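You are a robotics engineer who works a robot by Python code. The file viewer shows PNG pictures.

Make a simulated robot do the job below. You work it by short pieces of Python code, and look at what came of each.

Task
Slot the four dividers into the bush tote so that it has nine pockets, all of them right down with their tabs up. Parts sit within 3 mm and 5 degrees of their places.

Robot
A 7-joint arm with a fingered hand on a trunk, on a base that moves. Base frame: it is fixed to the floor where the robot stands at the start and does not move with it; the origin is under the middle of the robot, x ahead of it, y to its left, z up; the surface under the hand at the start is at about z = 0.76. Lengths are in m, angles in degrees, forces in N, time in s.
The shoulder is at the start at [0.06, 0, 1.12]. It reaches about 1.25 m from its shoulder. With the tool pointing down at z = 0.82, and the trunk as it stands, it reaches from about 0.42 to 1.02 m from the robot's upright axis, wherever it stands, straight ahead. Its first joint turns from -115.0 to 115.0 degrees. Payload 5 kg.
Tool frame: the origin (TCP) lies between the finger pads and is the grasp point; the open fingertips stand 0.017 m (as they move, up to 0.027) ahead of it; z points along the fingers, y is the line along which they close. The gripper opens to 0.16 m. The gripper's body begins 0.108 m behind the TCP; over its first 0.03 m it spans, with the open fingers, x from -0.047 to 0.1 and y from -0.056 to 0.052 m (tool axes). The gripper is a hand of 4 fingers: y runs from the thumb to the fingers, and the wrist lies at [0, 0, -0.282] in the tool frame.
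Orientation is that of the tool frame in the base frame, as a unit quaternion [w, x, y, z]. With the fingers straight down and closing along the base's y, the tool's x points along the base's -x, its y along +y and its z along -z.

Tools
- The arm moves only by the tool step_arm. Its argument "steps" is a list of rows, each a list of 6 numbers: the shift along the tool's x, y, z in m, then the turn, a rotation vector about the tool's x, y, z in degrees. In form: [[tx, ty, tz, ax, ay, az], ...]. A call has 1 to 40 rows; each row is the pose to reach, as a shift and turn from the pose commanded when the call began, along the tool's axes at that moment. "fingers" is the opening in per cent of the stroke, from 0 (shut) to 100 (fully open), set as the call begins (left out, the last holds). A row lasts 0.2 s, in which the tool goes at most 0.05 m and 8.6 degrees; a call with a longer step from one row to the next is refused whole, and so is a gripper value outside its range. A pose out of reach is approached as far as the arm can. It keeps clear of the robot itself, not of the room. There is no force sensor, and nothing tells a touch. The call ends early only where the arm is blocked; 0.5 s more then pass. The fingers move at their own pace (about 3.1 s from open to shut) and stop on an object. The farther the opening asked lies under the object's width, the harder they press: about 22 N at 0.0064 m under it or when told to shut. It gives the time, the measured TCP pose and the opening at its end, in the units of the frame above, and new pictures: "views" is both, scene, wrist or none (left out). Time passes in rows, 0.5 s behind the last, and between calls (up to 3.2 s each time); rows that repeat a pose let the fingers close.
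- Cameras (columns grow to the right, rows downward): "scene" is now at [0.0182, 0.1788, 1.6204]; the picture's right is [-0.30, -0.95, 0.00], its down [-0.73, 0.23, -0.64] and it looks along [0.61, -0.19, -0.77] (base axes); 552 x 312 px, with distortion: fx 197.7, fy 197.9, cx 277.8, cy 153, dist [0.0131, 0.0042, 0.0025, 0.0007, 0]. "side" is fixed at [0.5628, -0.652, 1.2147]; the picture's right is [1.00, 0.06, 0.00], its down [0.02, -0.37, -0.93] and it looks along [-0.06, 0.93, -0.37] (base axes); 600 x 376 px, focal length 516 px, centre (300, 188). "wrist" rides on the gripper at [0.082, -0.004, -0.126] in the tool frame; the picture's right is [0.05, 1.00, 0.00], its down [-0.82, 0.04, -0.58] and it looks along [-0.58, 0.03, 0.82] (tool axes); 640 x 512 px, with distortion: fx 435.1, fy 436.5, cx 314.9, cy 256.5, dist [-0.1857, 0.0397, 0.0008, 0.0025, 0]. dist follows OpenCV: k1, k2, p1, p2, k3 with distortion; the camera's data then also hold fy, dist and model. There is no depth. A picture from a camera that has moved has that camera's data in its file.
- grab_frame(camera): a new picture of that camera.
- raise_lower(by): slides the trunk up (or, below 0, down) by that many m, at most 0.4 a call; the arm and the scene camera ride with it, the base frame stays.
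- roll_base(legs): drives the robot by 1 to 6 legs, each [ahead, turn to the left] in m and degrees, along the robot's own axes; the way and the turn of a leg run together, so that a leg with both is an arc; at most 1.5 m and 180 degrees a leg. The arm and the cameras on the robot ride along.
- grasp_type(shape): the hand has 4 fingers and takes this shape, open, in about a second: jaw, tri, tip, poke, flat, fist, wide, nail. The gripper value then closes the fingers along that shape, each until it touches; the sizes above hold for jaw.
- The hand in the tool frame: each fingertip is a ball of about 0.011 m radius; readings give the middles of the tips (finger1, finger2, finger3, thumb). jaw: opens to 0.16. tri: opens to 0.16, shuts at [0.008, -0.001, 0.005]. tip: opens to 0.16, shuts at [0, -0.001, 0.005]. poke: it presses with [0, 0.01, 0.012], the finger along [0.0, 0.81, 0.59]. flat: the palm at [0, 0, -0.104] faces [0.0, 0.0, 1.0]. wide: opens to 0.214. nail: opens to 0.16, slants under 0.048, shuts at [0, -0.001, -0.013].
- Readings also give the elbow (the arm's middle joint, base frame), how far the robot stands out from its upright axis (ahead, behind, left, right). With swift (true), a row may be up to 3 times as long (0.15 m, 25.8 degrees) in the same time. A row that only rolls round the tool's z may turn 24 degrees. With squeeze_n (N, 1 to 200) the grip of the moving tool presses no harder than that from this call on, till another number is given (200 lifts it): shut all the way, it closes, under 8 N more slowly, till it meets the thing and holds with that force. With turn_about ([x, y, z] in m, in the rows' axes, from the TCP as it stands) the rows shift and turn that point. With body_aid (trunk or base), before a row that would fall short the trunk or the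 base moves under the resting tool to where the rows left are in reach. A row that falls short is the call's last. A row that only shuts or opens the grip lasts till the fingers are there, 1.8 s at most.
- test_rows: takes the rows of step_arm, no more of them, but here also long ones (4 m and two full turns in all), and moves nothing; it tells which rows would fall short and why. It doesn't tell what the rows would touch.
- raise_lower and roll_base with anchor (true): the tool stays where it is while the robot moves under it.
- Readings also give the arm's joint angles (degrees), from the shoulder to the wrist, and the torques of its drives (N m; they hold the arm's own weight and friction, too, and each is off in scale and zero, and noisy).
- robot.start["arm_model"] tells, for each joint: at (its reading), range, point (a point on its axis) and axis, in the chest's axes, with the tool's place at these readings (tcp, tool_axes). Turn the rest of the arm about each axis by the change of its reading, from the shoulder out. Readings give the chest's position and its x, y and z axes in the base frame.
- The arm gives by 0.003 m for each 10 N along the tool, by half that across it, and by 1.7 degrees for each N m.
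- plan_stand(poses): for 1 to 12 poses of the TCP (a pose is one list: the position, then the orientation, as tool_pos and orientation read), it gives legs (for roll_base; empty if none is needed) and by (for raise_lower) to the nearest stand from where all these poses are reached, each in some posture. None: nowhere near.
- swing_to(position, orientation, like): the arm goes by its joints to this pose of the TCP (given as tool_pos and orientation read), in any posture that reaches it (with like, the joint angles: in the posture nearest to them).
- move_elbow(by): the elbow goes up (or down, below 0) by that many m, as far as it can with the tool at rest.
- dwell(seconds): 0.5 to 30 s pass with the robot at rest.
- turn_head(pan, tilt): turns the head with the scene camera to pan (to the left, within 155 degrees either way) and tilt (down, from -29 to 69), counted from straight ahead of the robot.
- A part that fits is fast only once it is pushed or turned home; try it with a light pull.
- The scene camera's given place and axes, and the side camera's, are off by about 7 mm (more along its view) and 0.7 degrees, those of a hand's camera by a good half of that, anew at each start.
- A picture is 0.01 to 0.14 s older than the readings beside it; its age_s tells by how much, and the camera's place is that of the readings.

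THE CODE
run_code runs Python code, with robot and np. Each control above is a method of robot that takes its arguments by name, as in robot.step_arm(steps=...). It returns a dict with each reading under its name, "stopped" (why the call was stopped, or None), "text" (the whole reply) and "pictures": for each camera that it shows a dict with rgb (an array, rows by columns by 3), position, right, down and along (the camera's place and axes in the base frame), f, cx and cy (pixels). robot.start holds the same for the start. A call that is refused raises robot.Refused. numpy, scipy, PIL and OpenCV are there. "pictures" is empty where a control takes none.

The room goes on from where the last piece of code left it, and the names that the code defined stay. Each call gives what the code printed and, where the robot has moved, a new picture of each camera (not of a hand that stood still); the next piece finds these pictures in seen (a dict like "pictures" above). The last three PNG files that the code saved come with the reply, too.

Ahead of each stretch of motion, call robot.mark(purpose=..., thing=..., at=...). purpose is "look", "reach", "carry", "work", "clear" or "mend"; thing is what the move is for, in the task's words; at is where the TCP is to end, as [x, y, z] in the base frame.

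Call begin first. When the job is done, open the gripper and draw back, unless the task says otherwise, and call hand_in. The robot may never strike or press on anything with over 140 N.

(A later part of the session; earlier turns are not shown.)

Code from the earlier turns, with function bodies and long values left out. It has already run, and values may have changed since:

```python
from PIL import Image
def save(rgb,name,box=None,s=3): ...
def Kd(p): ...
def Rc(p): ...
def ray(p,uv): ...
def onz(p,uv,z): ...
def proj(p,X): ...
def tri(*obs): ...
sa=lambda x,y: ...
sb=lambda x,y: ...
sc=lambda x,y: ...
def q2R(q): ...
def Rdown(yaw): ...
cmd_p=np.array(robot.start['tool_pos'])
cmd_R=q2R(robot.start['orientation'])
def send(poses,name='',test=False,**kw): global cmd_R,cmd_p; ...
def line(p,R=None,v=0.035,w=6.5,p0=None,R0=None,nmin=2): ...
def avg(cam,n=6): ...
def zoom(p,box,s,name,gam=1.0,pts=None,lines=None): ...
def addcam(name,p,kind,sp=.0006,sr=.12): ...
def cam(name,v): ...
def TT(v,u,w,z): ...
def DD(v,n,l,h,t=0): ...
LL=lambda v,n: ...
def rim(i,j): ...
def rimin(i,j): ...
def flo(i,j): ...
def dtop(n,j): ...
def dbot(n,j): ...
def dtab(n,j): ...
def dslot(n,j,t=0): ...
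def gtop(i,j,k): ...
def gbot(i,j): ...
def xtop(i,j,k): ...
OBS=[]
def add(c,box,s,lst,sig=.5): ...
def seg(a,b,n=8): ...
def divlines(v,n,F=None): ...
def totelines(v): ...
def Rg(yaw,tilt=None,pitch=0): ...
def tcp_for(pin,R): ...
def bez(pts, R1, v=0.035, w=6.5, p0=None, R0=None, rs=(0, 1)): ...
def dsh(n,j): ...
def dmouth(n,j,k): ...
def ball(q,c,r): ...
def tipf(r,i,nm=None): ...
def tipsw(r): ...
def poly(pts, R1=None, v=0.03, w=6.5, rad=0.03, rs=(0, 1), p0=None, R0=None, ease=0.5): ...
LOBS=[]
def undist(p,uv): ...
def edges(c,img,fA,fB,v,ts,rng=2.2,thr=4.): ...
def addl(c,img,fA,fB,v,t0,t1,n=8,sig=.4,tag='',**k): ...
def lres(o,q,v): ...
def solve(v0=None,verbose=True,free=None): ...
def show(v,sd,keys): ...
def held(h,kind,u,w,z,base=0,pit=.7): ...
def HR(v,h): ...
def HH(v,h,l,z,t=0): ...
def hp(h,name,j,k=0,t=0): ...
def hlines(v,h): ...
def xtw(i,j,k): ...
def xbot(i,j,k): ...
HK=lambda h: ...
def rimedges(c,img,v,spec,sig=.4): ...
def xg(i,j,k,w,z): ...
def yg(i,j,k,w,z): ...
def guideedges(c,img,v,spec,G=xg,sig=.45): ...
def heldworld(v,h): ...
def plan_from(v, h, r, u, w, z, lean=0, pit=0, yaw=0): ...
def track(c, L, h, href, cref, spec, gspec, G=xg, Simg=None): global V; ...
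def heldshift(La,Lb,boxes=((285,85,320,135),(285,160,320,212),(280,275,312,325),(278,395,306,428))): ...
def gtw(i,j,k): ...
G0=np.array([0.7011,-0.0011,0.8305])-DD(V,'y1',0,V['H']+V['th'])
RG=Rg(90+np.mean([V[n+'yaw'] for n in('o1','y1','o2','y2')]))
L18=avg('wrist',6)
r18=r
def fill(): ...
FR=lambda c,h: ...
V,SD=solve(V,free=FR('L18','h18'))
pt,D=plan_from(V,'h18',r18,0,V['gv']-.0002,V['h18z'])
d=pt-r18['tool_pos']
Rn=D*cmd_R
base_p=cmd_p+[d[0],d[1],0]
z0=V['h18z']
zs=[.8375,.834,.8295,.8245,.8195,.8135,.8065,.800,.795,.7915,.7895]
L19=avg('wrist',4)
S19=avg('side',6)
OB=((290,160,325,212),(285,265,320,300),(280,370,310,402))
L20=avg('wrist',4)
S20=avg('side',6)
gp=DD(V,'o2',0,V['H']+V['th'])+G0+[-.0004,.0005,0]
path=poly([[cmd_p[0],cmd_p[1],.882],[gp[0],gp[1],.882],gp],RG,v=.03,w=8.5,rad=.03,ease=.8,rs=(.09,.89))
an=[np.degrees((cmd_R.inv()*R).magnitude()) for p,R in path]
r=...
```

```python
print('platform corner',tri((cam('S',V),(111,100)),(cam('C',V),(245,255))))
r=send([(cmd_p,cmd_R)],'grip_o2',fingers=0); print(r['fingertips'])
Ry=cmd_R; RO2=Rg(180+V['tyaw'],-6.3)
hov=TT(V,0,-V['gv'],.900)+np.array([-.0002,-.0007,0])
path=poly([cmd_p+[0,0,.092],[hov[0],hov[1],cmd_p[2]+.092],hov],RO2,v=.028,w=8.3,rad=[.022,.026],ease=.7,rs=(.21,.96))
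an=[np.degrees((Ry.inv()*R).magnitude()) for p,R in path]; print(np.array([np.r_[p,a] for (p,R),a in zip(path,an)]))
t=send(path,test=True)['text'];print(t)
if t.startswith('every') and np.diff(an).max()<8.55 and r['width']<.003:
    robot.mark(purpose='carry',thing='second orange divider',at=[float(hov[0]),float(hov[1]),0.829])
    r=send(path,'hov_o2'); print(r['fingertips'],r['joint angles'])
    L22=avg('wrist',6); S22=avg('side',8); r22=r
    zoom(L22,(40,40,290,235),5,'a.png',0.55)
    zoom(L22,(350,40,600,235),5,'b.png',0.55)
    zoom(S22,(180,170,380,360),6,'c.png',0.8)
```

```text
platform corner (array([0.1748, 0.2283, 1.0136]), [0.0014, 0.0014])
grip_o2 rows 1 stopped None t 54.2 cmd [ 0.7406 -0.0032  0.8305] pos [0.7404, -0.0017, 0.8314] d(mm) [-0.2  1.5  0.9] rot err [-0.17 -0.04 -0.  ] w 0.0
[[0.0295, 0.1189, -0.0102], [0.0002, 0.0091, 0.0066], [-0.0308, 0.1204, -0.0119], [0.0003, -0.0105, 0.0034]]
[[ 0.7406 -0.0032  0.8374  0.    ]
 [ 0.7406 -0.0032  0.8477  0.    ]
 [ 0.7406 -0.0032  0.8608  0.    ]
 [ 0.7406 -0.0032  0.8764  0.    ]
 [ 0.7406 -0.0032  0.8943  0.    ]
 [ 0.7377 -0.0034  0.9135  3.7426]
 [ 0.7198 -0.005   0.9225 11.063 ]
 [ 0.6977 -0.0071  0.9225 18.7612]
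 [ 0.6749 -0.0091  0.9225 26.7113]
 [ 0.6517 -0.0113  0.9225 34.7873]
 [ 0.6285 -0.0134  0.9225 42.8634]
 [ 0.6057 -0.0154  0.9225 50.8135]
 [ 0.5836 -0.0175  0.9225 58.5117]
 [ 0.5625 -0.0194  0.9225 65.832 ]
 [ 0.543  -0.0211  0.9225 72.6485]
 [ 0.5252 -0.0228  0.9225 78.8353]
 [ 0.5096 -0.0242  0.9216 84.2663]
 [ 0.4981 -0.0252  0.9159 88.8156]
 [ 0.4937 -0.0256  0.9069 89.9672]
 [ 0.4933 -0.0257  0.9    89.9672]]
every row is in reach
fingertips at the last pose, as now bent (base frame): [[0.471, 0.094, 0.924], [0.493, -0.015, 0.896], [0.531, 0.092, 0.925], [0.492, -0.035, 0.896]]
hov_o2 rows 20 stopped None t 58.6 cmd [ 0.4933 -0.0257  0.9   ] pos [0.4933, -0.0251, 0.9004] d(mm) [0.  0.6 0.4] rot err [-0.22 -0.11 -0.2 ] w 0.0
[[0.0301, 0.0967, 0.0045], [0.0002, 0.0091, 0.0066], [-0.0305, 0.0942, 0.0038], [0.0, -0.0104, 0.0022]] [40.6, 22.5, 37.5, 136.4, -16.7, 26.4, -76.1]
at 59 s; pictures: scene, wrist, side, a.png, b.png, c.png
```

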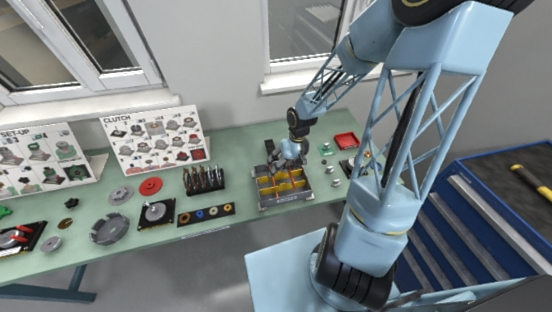

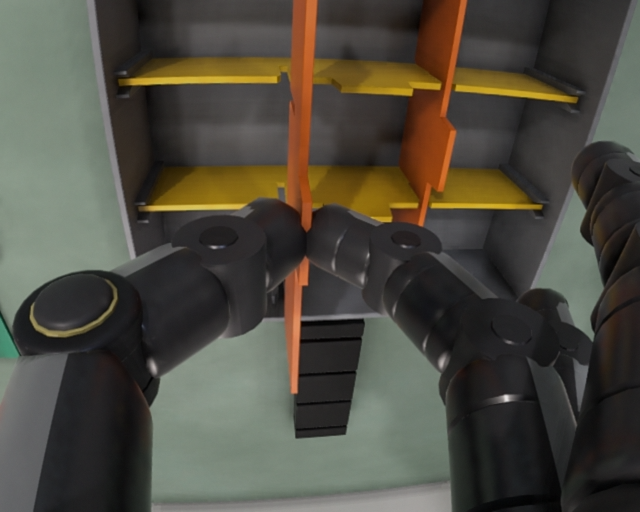

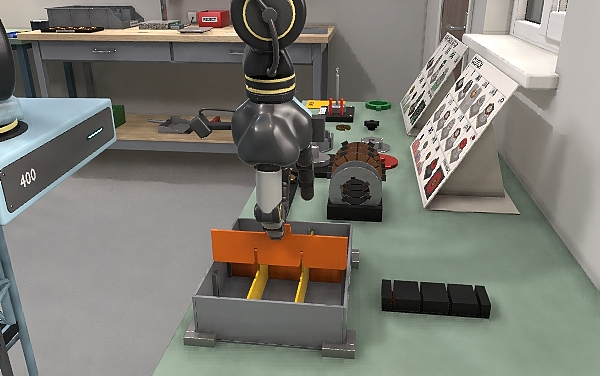

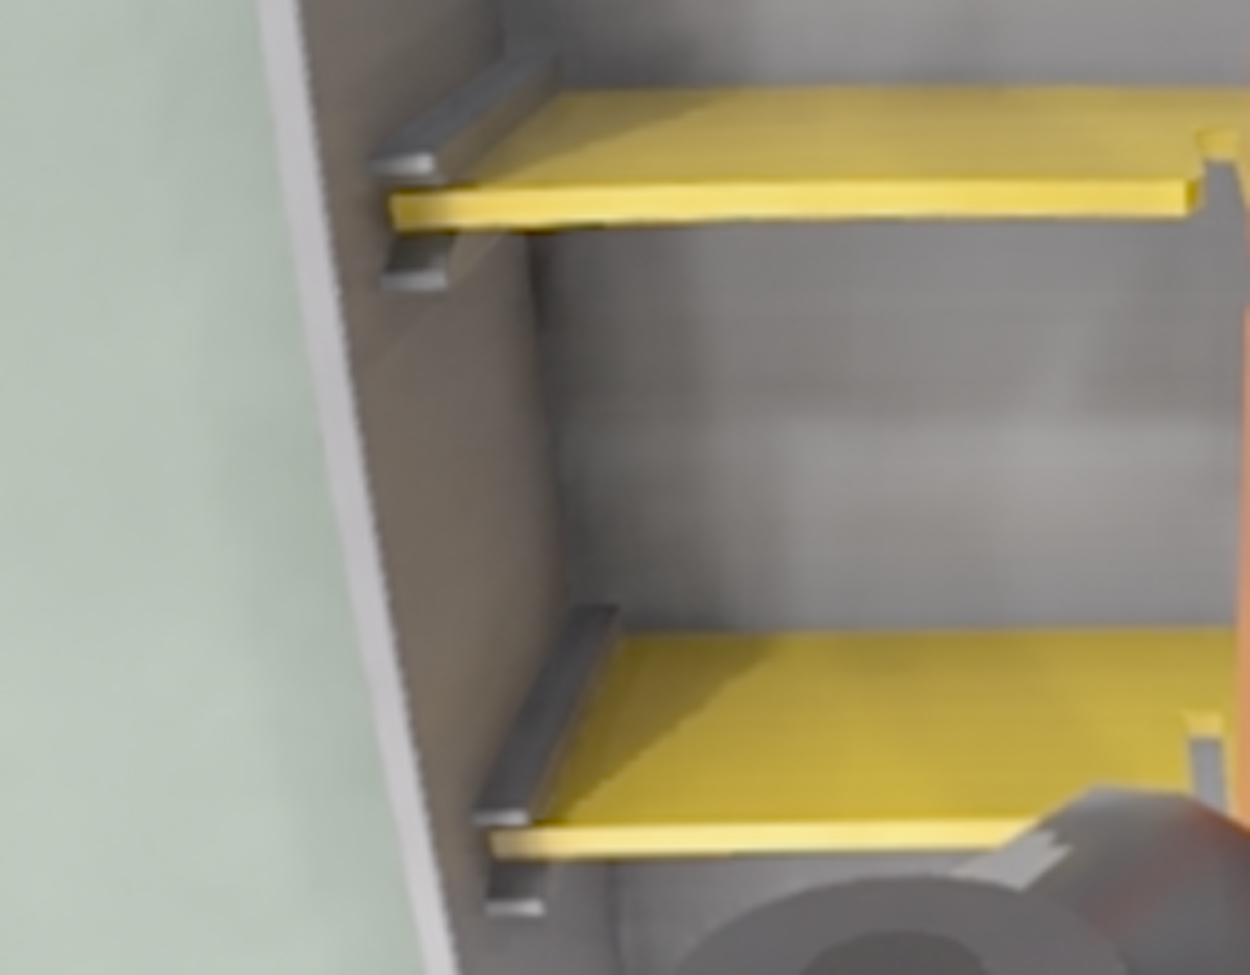

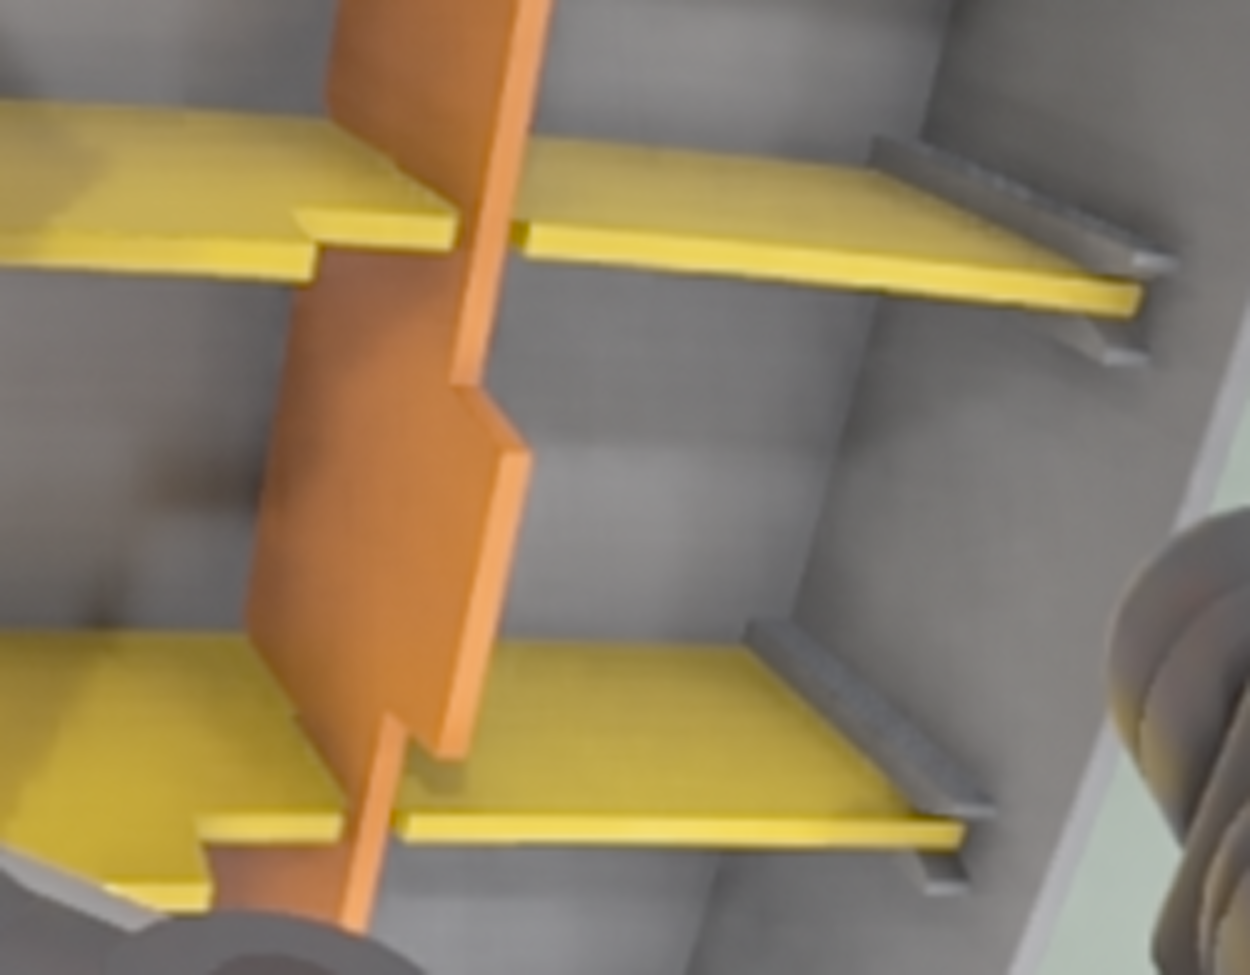

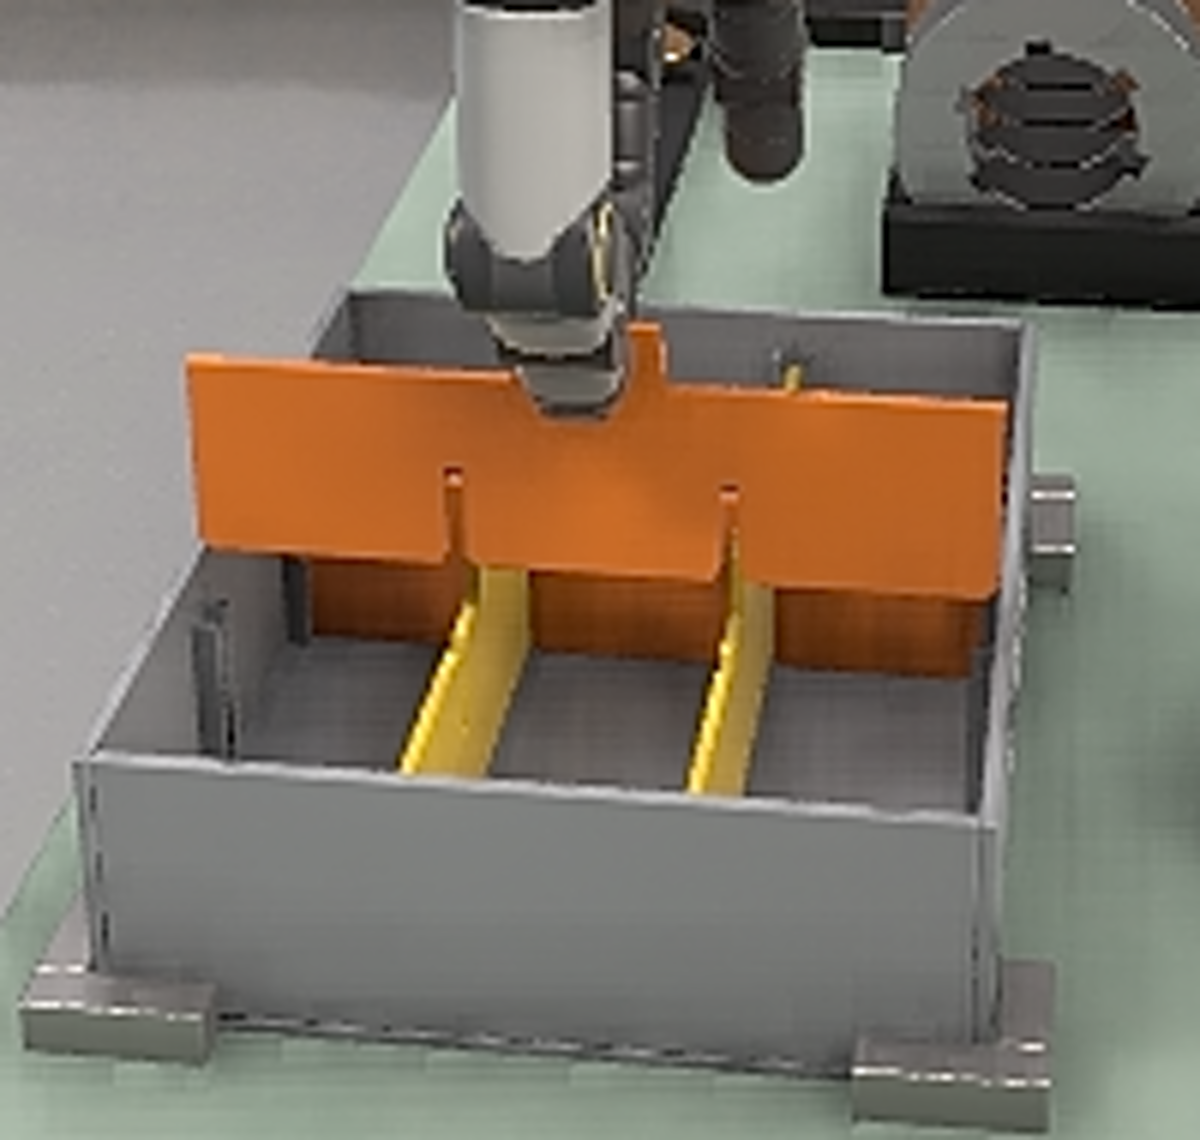

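```python
a=zoom(L22,(270,80,330,230),7,None,0.6);b=zoom(L22,(270,255,330,405),7,None,0.6)
Image.fromarray(np.hstack([a,b])).save('c.png')
```

```text
at 59 s; pictures: c.png
```

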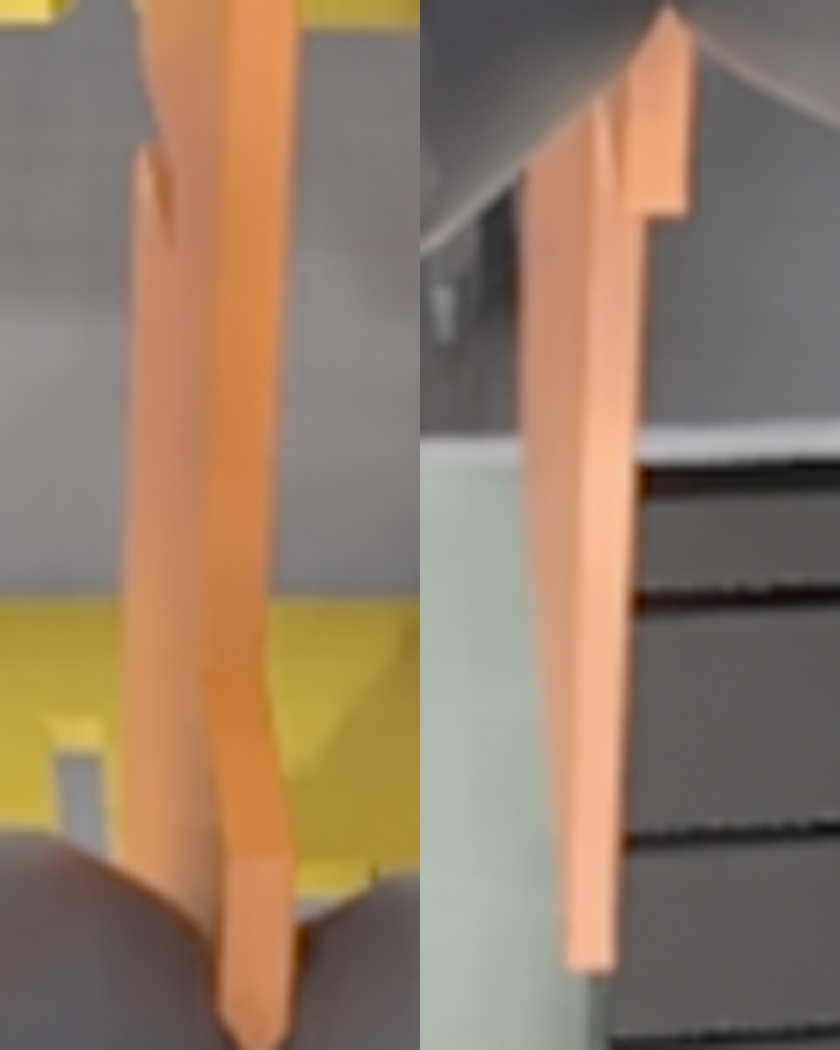

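```python
OBS.clear(); LOBS.clear(); addcam('L22',L22,'w'); held('h22','o',0,-.039,.84,base=90); fill()
add('L22',(40,40),5,[(gtop(-1,-1,-1),433,163),(gtw(-1,-1,-1),372,165),(gtop(-1,-1,1),446,281),(gtw(-1,-1,1),384,282),(gtop(1,-1,-1),528,817),(gtw(1,-1,-1),475,818),(gtop(1,-1,1),543,908),(gtw(1,-1,1),487,908),(yg(-1,-1,-1,'gw2','zf'),555,55),(yg(1,-1,-1,'gw2','zf'),618,607),
 (hp('ya','top',-1),392,213),(hp('yb','top',-1),491,843),(hp('ya','mouth',-1,-1),1186,198)],.45)
add('L22',(350,40),5,[(gtop(-1,1,-1),1130,261),(gtw(-1,1,-1),1176,264),(gtop(-1,1,1),1103,355),(gtw(-1,1,1),1149,358),(gtop(1,1,-1),954,806),(gtw(1,1,-1),997,808),(gtop(1,1,1),925,886),(gtw(1,1,1),968,887),(yg(-1,1,-1,'gw2','zf'),876,138),(yg(1,1,-1,'gw2','zf'),750,622),
 (hp('ya','top',1),1140,301),(hp('yb','top',1),964,834),(hp('ya','mouth',1,-1),453,232),(hp('ya','mouth',1,1),526,239),(hp('ya','tab',1),313,264),(hp('yb','mouth',1,-1),339,828),(hp('yb','mouth',1,1),406,828),(hp('yb','tab',1),209,896),
 (hp('oa','sh',-1),465,384),(hp('oa','tab',-1),517,452),(hp('oa','tab',1),451,757)],.45)
add('L22',(270,80),7,[(hp('h22','sh',1),233,674),(hp('h22','tab',1),258,856)],.4)
add('L22',(270,255),7,[(hp('h22','tab',-1),656-420,214),(hp('h22','top',-1),591-420,972)],.4)
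add('S',(180,170),6,[(hp('h22','top',1,t=1),188,354),(hp('h22','top',-1,t=1),1006,401),(hp('h22','slot',1,t=-1),453,468),(hp('h22','slot',-1,t=-1),730,485),(hp('h22','tab',-1,t=1),660,324),(rim(-1,-1),74,763),(rim(1,-1),997,827)],.6)
FR=lambda c,h:(lambda n:n in('tx','ty','tyaw') or n.startswith((c+'_',h,'ya','yb','oa')))
V,SD=solve(V,False,free=FR('L22','h22'))
rimedges('L22',L22,V,[((-1,-1),(1,-1),.2,.75,'oi'),((-1,1),(1,1),.2,.45,'oi'),((1,-1),(1,1),.42,.55,'oi')])
addl('L22',L22,hp('h22','bot',1,t=-1),hp('h22','bot',-1,t=-1),V,.18,.28,n=4,tag='hb')
addl('L22',L22,hp('h22','bot',1,t=-1),hp('h22','bot',-1,t=-1),V,.37,.5,n=5,tag='hb')
V,SD=solve(V,free=FR('L22','h22'))
show(V,SD,['tx','ty','tyaw']);[show(V,SD,HK(h)) for h in('h22','ya','yb','oa')]
pt,D=plan_from(V,'h22',r22,0,-V['gv'],V['h22z']); d=pt-r22['tool_pos']; print(d,np.degrees(D.as_rotvec()))
zoom(L22,(60,0,640,420),2,'a.png',0.7,lines=[proj(cam('L22',V),l) for l in totelines(V)+hlines(V,'h22')])
```

```text
cost 53.0 n 179
S pts rms 0.28 max 0.51@5
L22 pts rms 0.39 max 1.34@1 lines o0-2:-0.22/0.16 i0-2:0.52/0.18 o02:-0.51/0.18 i02:0.34/0.39 o20:0.38/0.14 i20:-0.27/0.23 hb:-0.03/0.21 hb:0.05/0.13
tx 496.03±0.34; ty 14.27±0.46; tyaw -4.01±0.11
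h22u 0.73±0.33; h22v -37.02±0.12; h22z 840.52±0.35; h22yaw -0.03±0.09; h22pit 0.06±0.16; h22lean 0.07±0.14
yau -33.78±0.74; yav -0.10±0.16; yaz 770.01±0.29; yayaw 0.03±0.09; yapit 0.21±0.20; yalean 1.11±0.84
ybu 32.15±0.96; ybv -0.03±0.19; ybz 769.92±0.34; ybyaw 0.05±0.14; ybpit 0.24±0.22; yblean -0.09±1.08
oau 0.03±0.88; oav 39.47±1.35; oaz 769.50±1.50; oayaw 0.01±0.61; oapit -0.09±0.59; oalean 0.32±1.20
[-0.0009 -0.002  -0.    ] [ 0.063  -0.066   0.0306]
at 59 s; pictures: a.png
```

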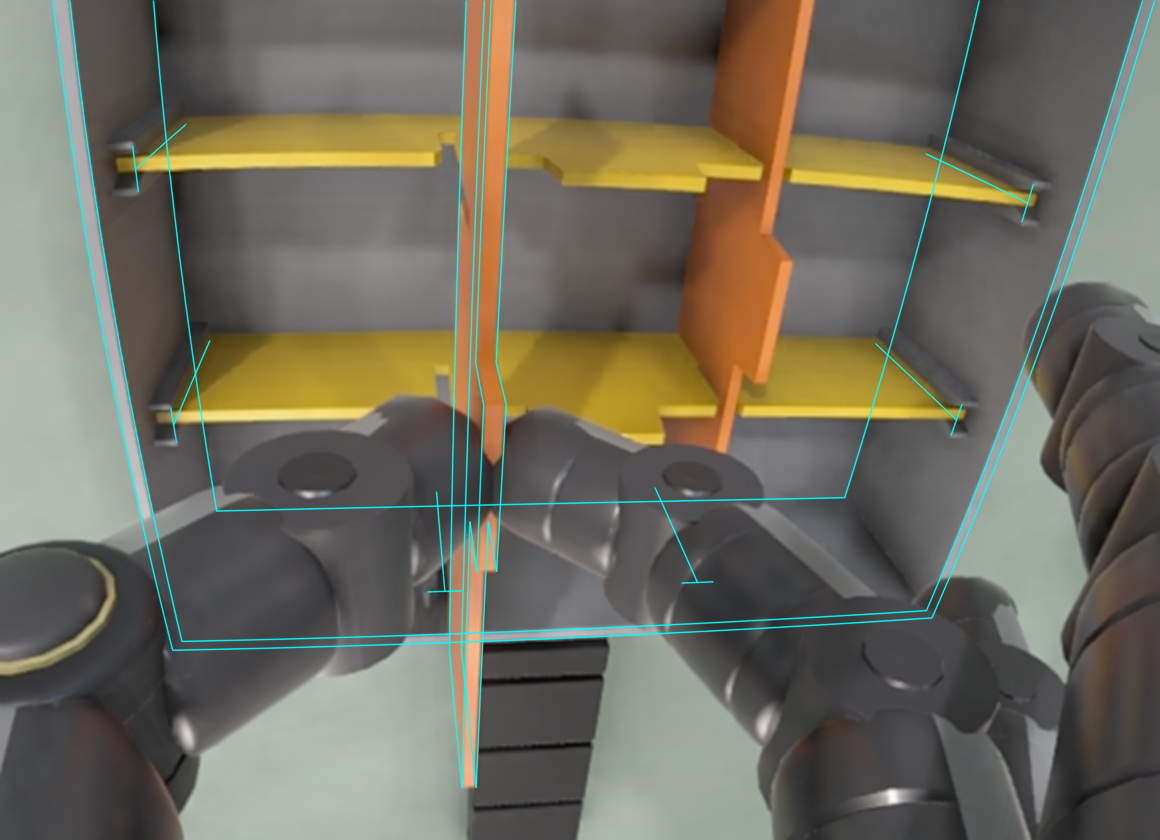

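```python
Rn=D*cmd_R; base_p=cmd_p+[d[0],d[1],0]; z0=V['h22z']
zs=[.8385,.835,.830,.8245,.8195,.8135,.8065,.800,.795,.7915,.7895]
path=[(base_p+[0,0,z-z0],Rn) for z in zs]; path[0]=(cmd_p+[d[0]*.7,d[1]*.7,zs[0]-z0],Rn)
r=send(path,'mid_o2'); print(r['fingertips'],r['joint torques'])
L23=avg('wrist',4); S23=avg('side',6); r23=r
print(np.round(np.array(heldshift(L22,L23,OB[1:])),2).tolist())
zoom(L23,(0,0,640,512),2,'a.png',0.7)
zoom(S23,(180,190,380,360),6,'b.png',0.8)
```

```text
mid_o2 rows 11 stopped None t 61.1 cmd [ 0.4923 -0.0277  0.849 ] pos [0.4929, -0.0263, 0.8501] d(mm) [0.6 1.4 1.1] rot err [-0.29 -0.04 -0.34] w 0.0
[[0.0301, 0.0967, 0.0045], [0.0002, 0.0091, 0.0066], [-0.0305, 0.0942, 0.0038], [0.0, -0.0104, 0.0022]] [-1.99, -23.62, 4.59, -9.68, 0.47, 0.36, -0.79]
[[-0.02, 0.02], [-0.49, -1.09]]
at 61 s; pictures: scene, wrist, side, a.png, b.png
```

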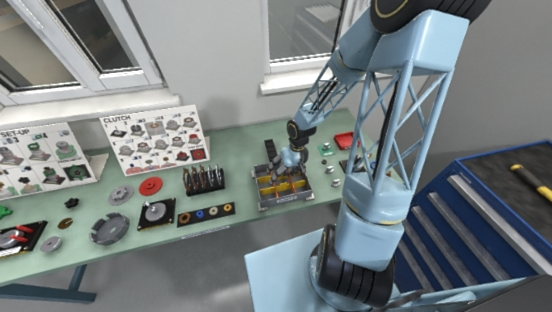

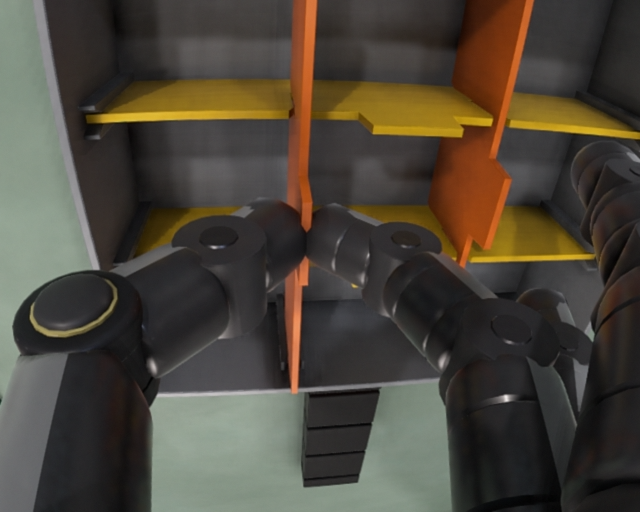

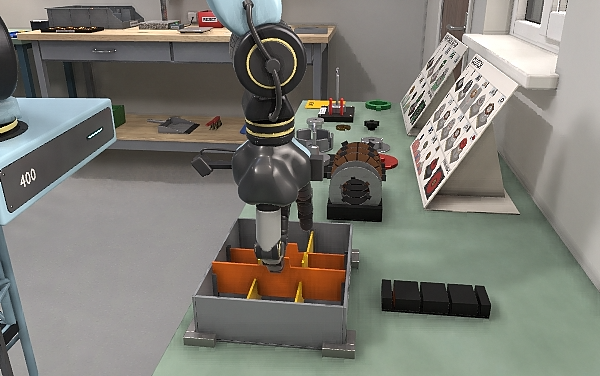

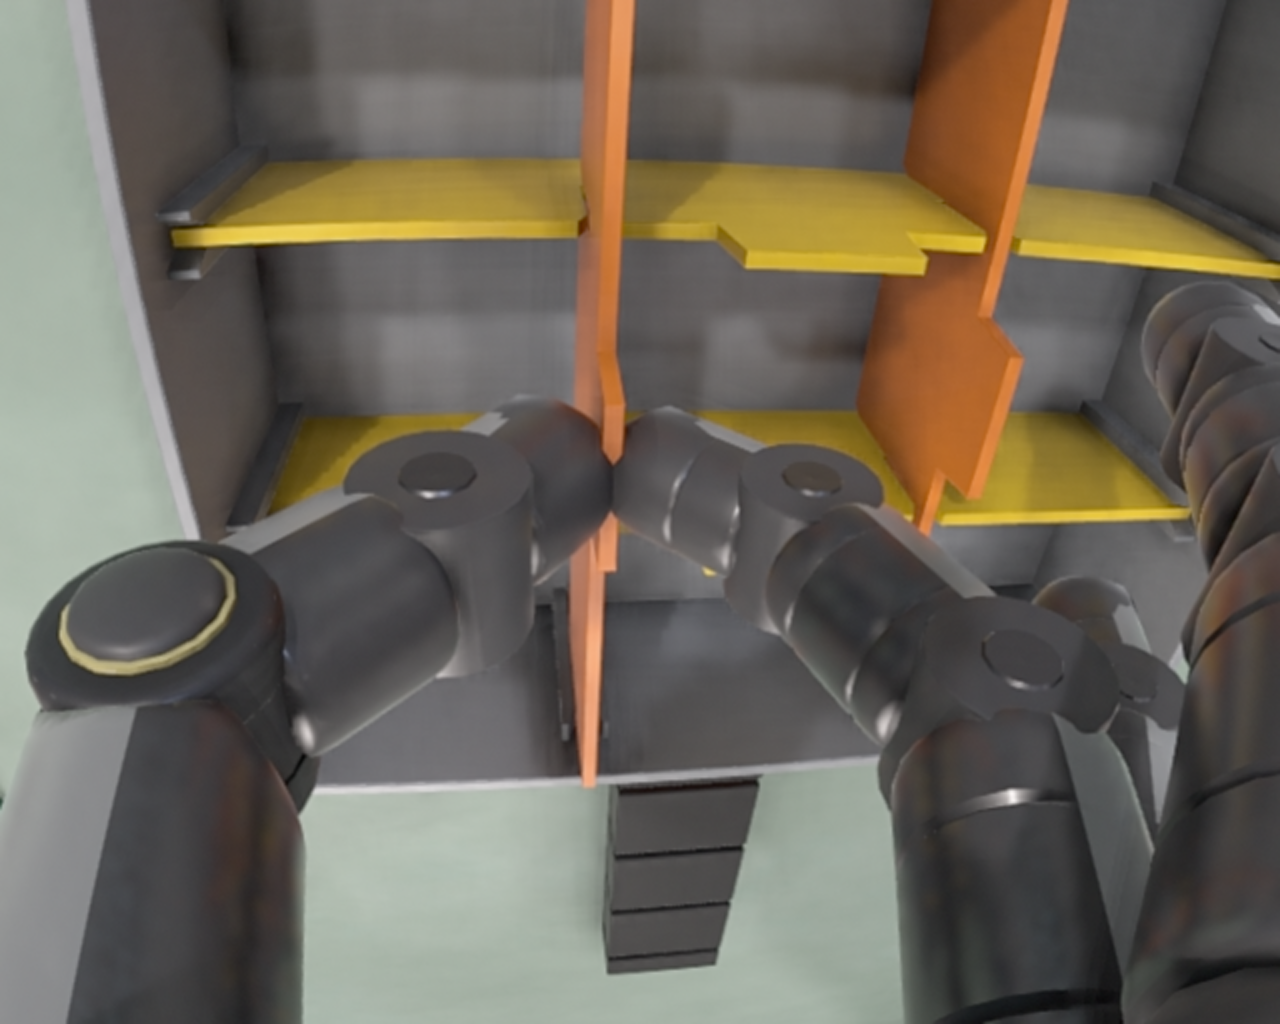

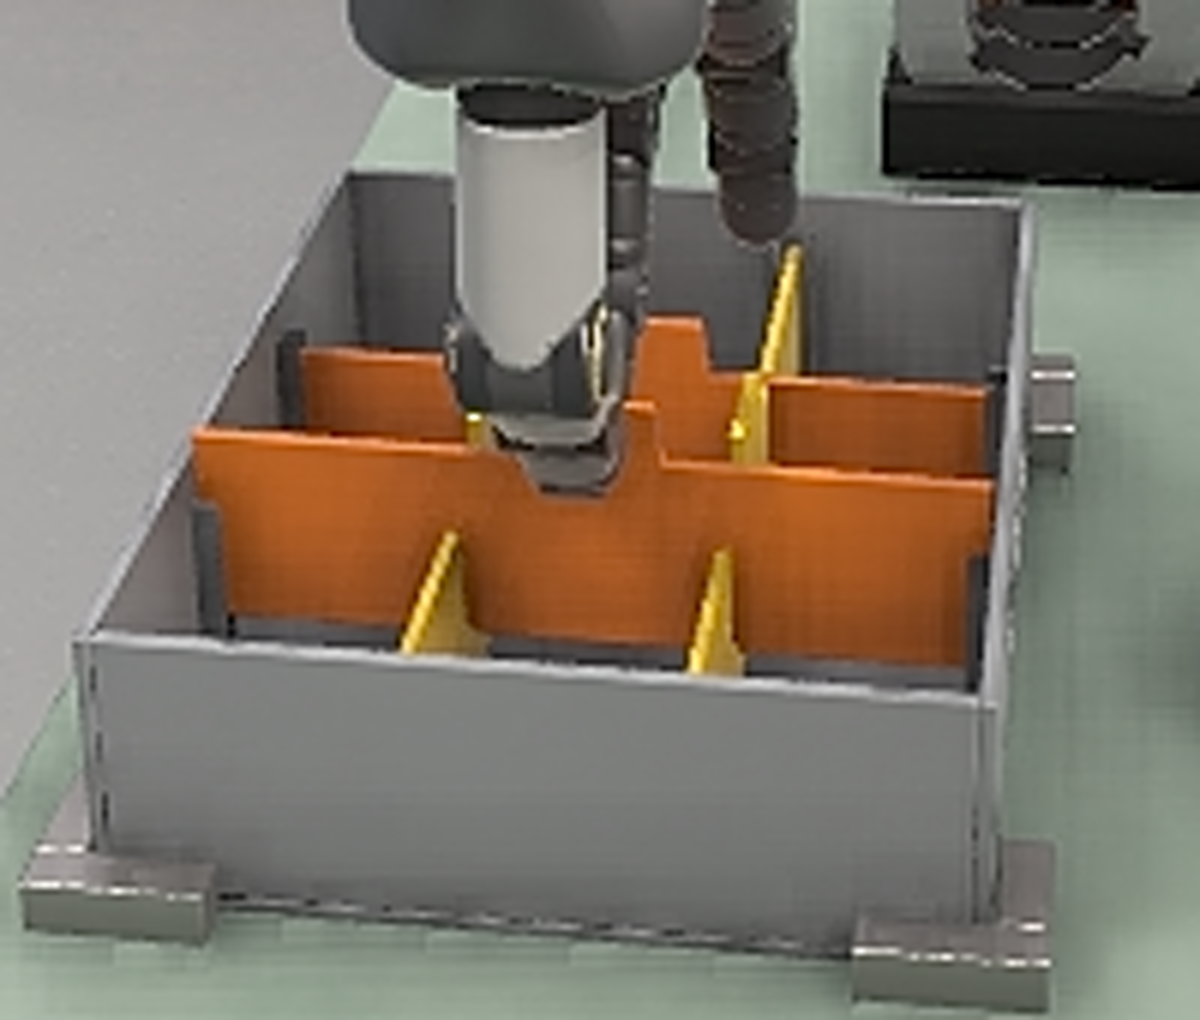

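```python
r=send(line(cmd_p+[0,0,-.0233],v=.005),'down_o2'); print(r['fingertips'],r['joint torques'])
L24=avg('wrist',4); S24=avg('side',6); r24=r
zoom(L24,(0,0,640,512),2,'a.png',0.7)
held('ob','o',0,-V['gv'],.770,base=90);fill()
zoom(S24,(180,190,380,360),6,'b.png',0.8,lines=[proj(cam('S',V),l) for l in hlines(V,'ob')[:8]])
```

```text
down_o2 rows 6 stopped None t 62.4 cmd [ 0.4923 -0.0277  0.8257] pos [0.4939, -0.0267, 0.8298] d(mm) [1.6 1.  4.1] rot err [-0.29 -0.04 -0.23] w 0.0
[[0.0301, 0.0967, 0.0045], [-0.0001, 0.0089, 0.0058], [-0.0305, 0.0942, 0.0038], [0.0, -0.0101, 0.0033]] [-2.0, -21.0, 3.04, -7.7, 0.4, 0.44, -0.79]
at 62 s; pictures: scene, wrist, side, a.png, b.png
```

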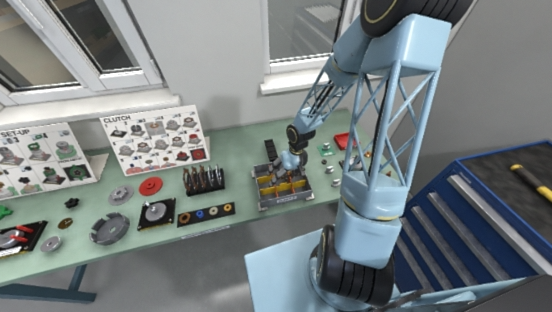

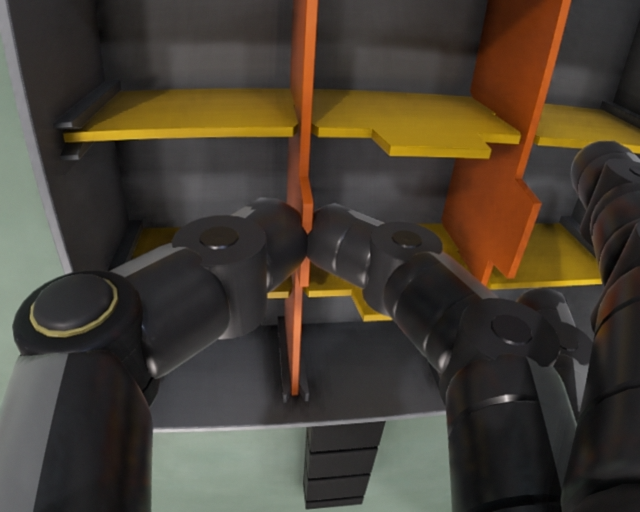

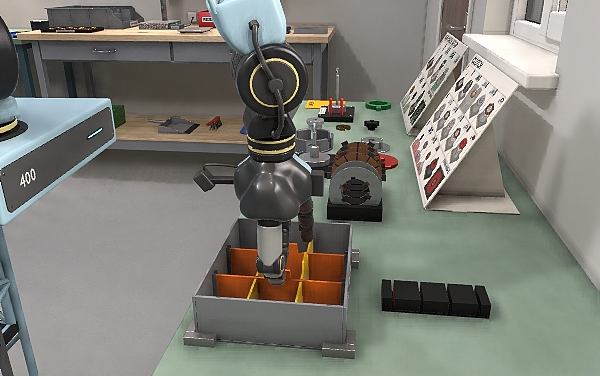

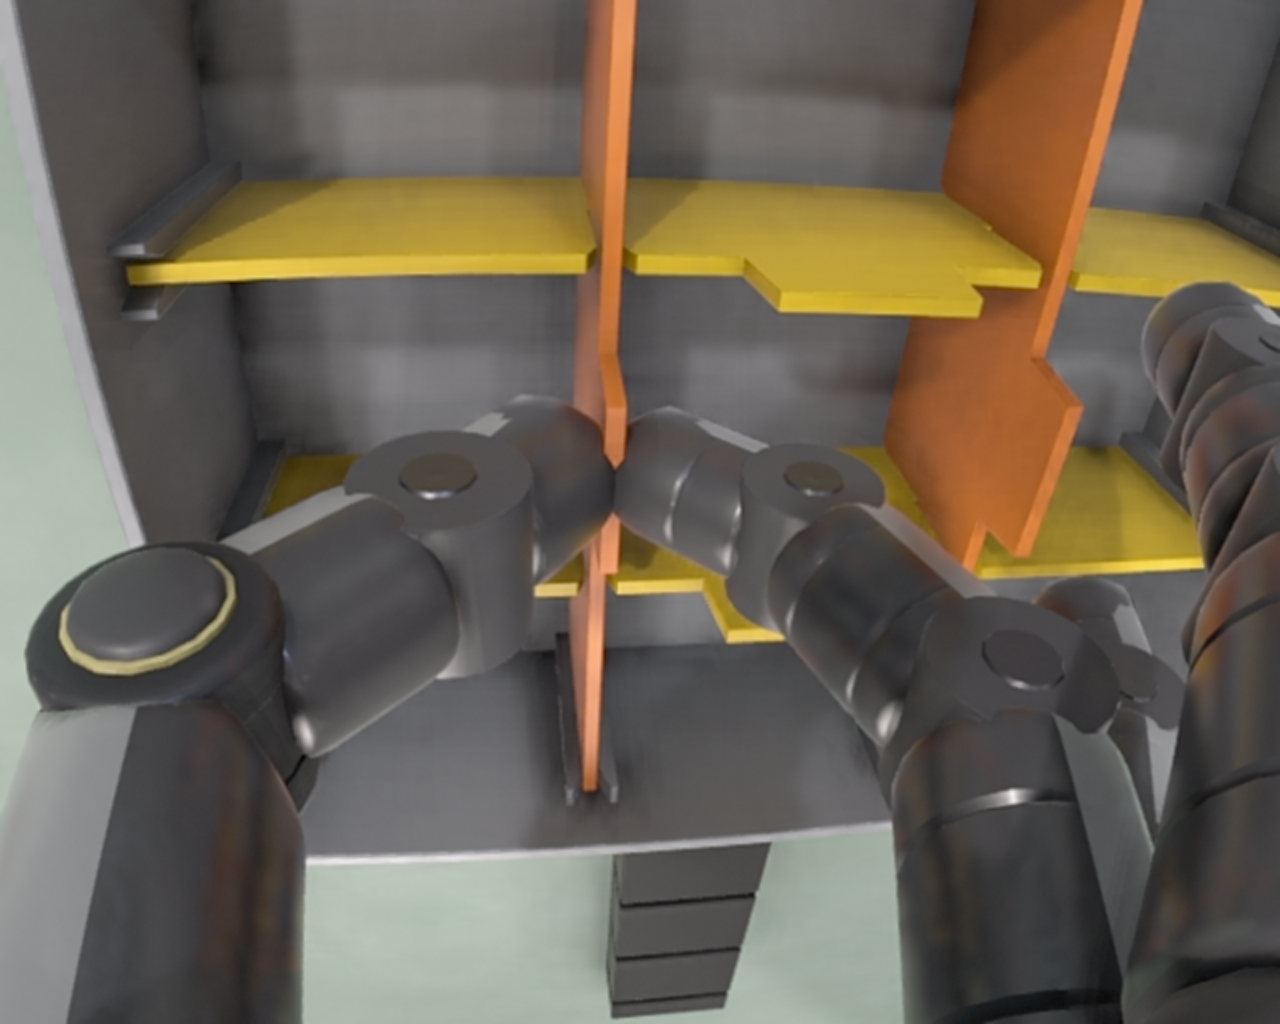

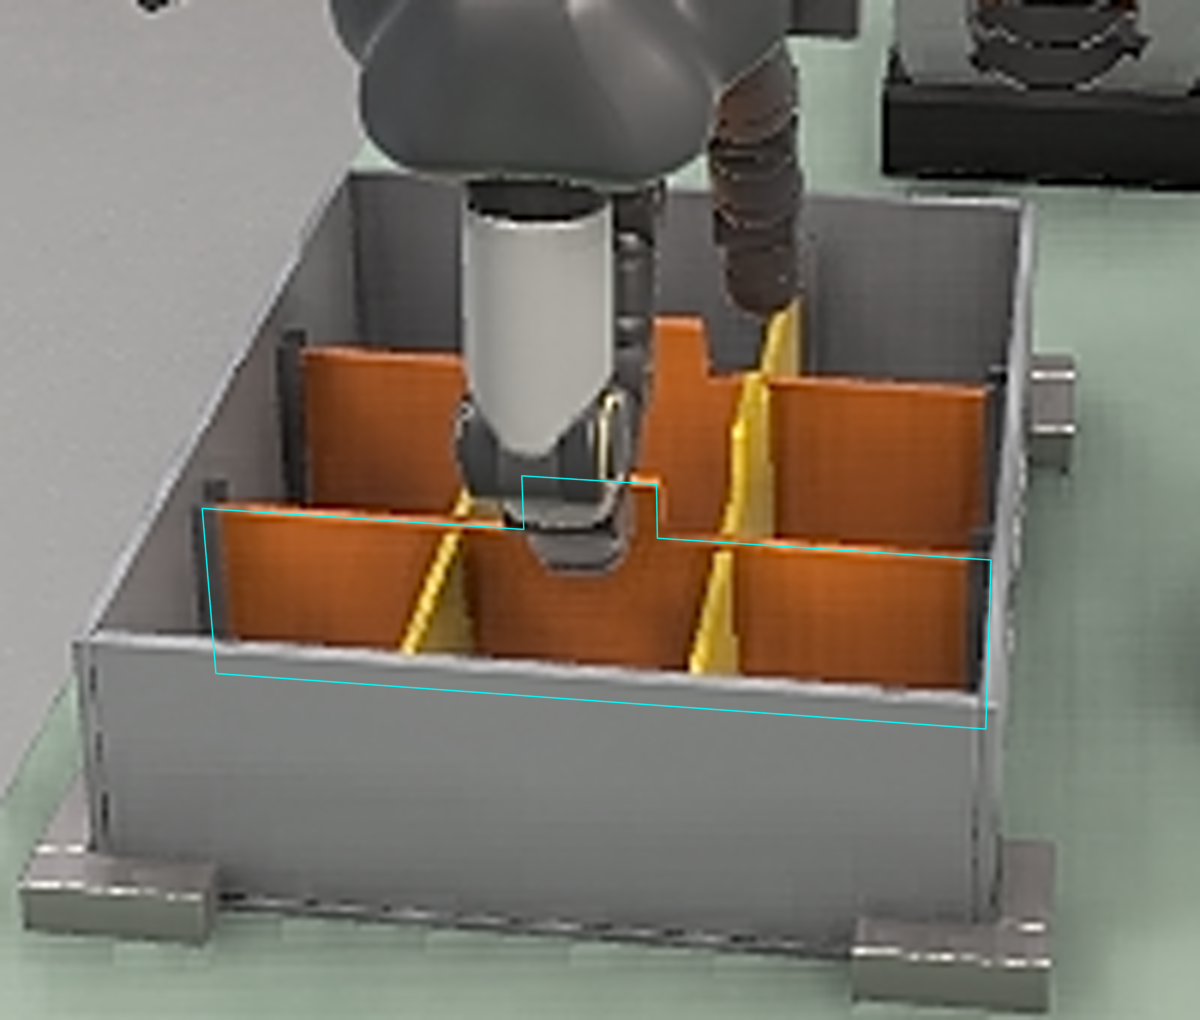

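```python
end=np.array([.455,.0,1.0])
robot.mark(purpose='clear',thing='second orange divider',at=[float(x) for x in end])
r=send([(cmd_p+[0,0,.002],cmd_R),(cmd_p+[0,0,.0035],cmd_R)],'open_o2',fingers=9)
if r['width']>.003:
    path=poly([cmd_p+[0,0,.07],end],Rg(180+V['tyaw'],0),v=.02,rad=.04,ease=.7,rs=(.3,1))
    print(send(path,test=True)['text'])
    r=send(path,'away',fingers=100); print(r['fingertips'])
    L25=avg('wrist',4); S25=avg('side',6)
    zoom(L25,(140,0,500,300),4,'a.png',0.7)
    zoom(S25,(180,190,380,360),6,'b.png',0.8)
```

```text
open_o2 rows 2 stopped None t 63.3 cmd [ 0.4923 -0.0277  0.8292] pos [0.4935, -0.0266, 0.8304] d(mm) [1.2 1.1 1.2] rot err [-0.4  -0.03 -0.34] w 0.0054
every row is in reach
fingertips at the last pose, as now bent (base frame): [[0.431, 0.1, 0.997], [0.455, 0.015, 0.995], [0.491, 0.095, 0.997], [0.453, -0.014, 0.998]]
away rows 13 stopped None t 66.5 cmd [0.455 0.    1.   ] pos [0.4551, 0.0008, 1.0008] d(mm) [0.1 0.8 0.8] rot err [ 0.   -0.   -0.01] w 0.1597
[[0.0293, 0.1251, -0.0149], [-0.0004, 0.0902, 0.0062], [-0.0297, 0.1258, -0.0154], [-0.0001, -0.0934, 0.0042]]
at 66 s; pictures: scene, wrist, side, a.png, b.png
```

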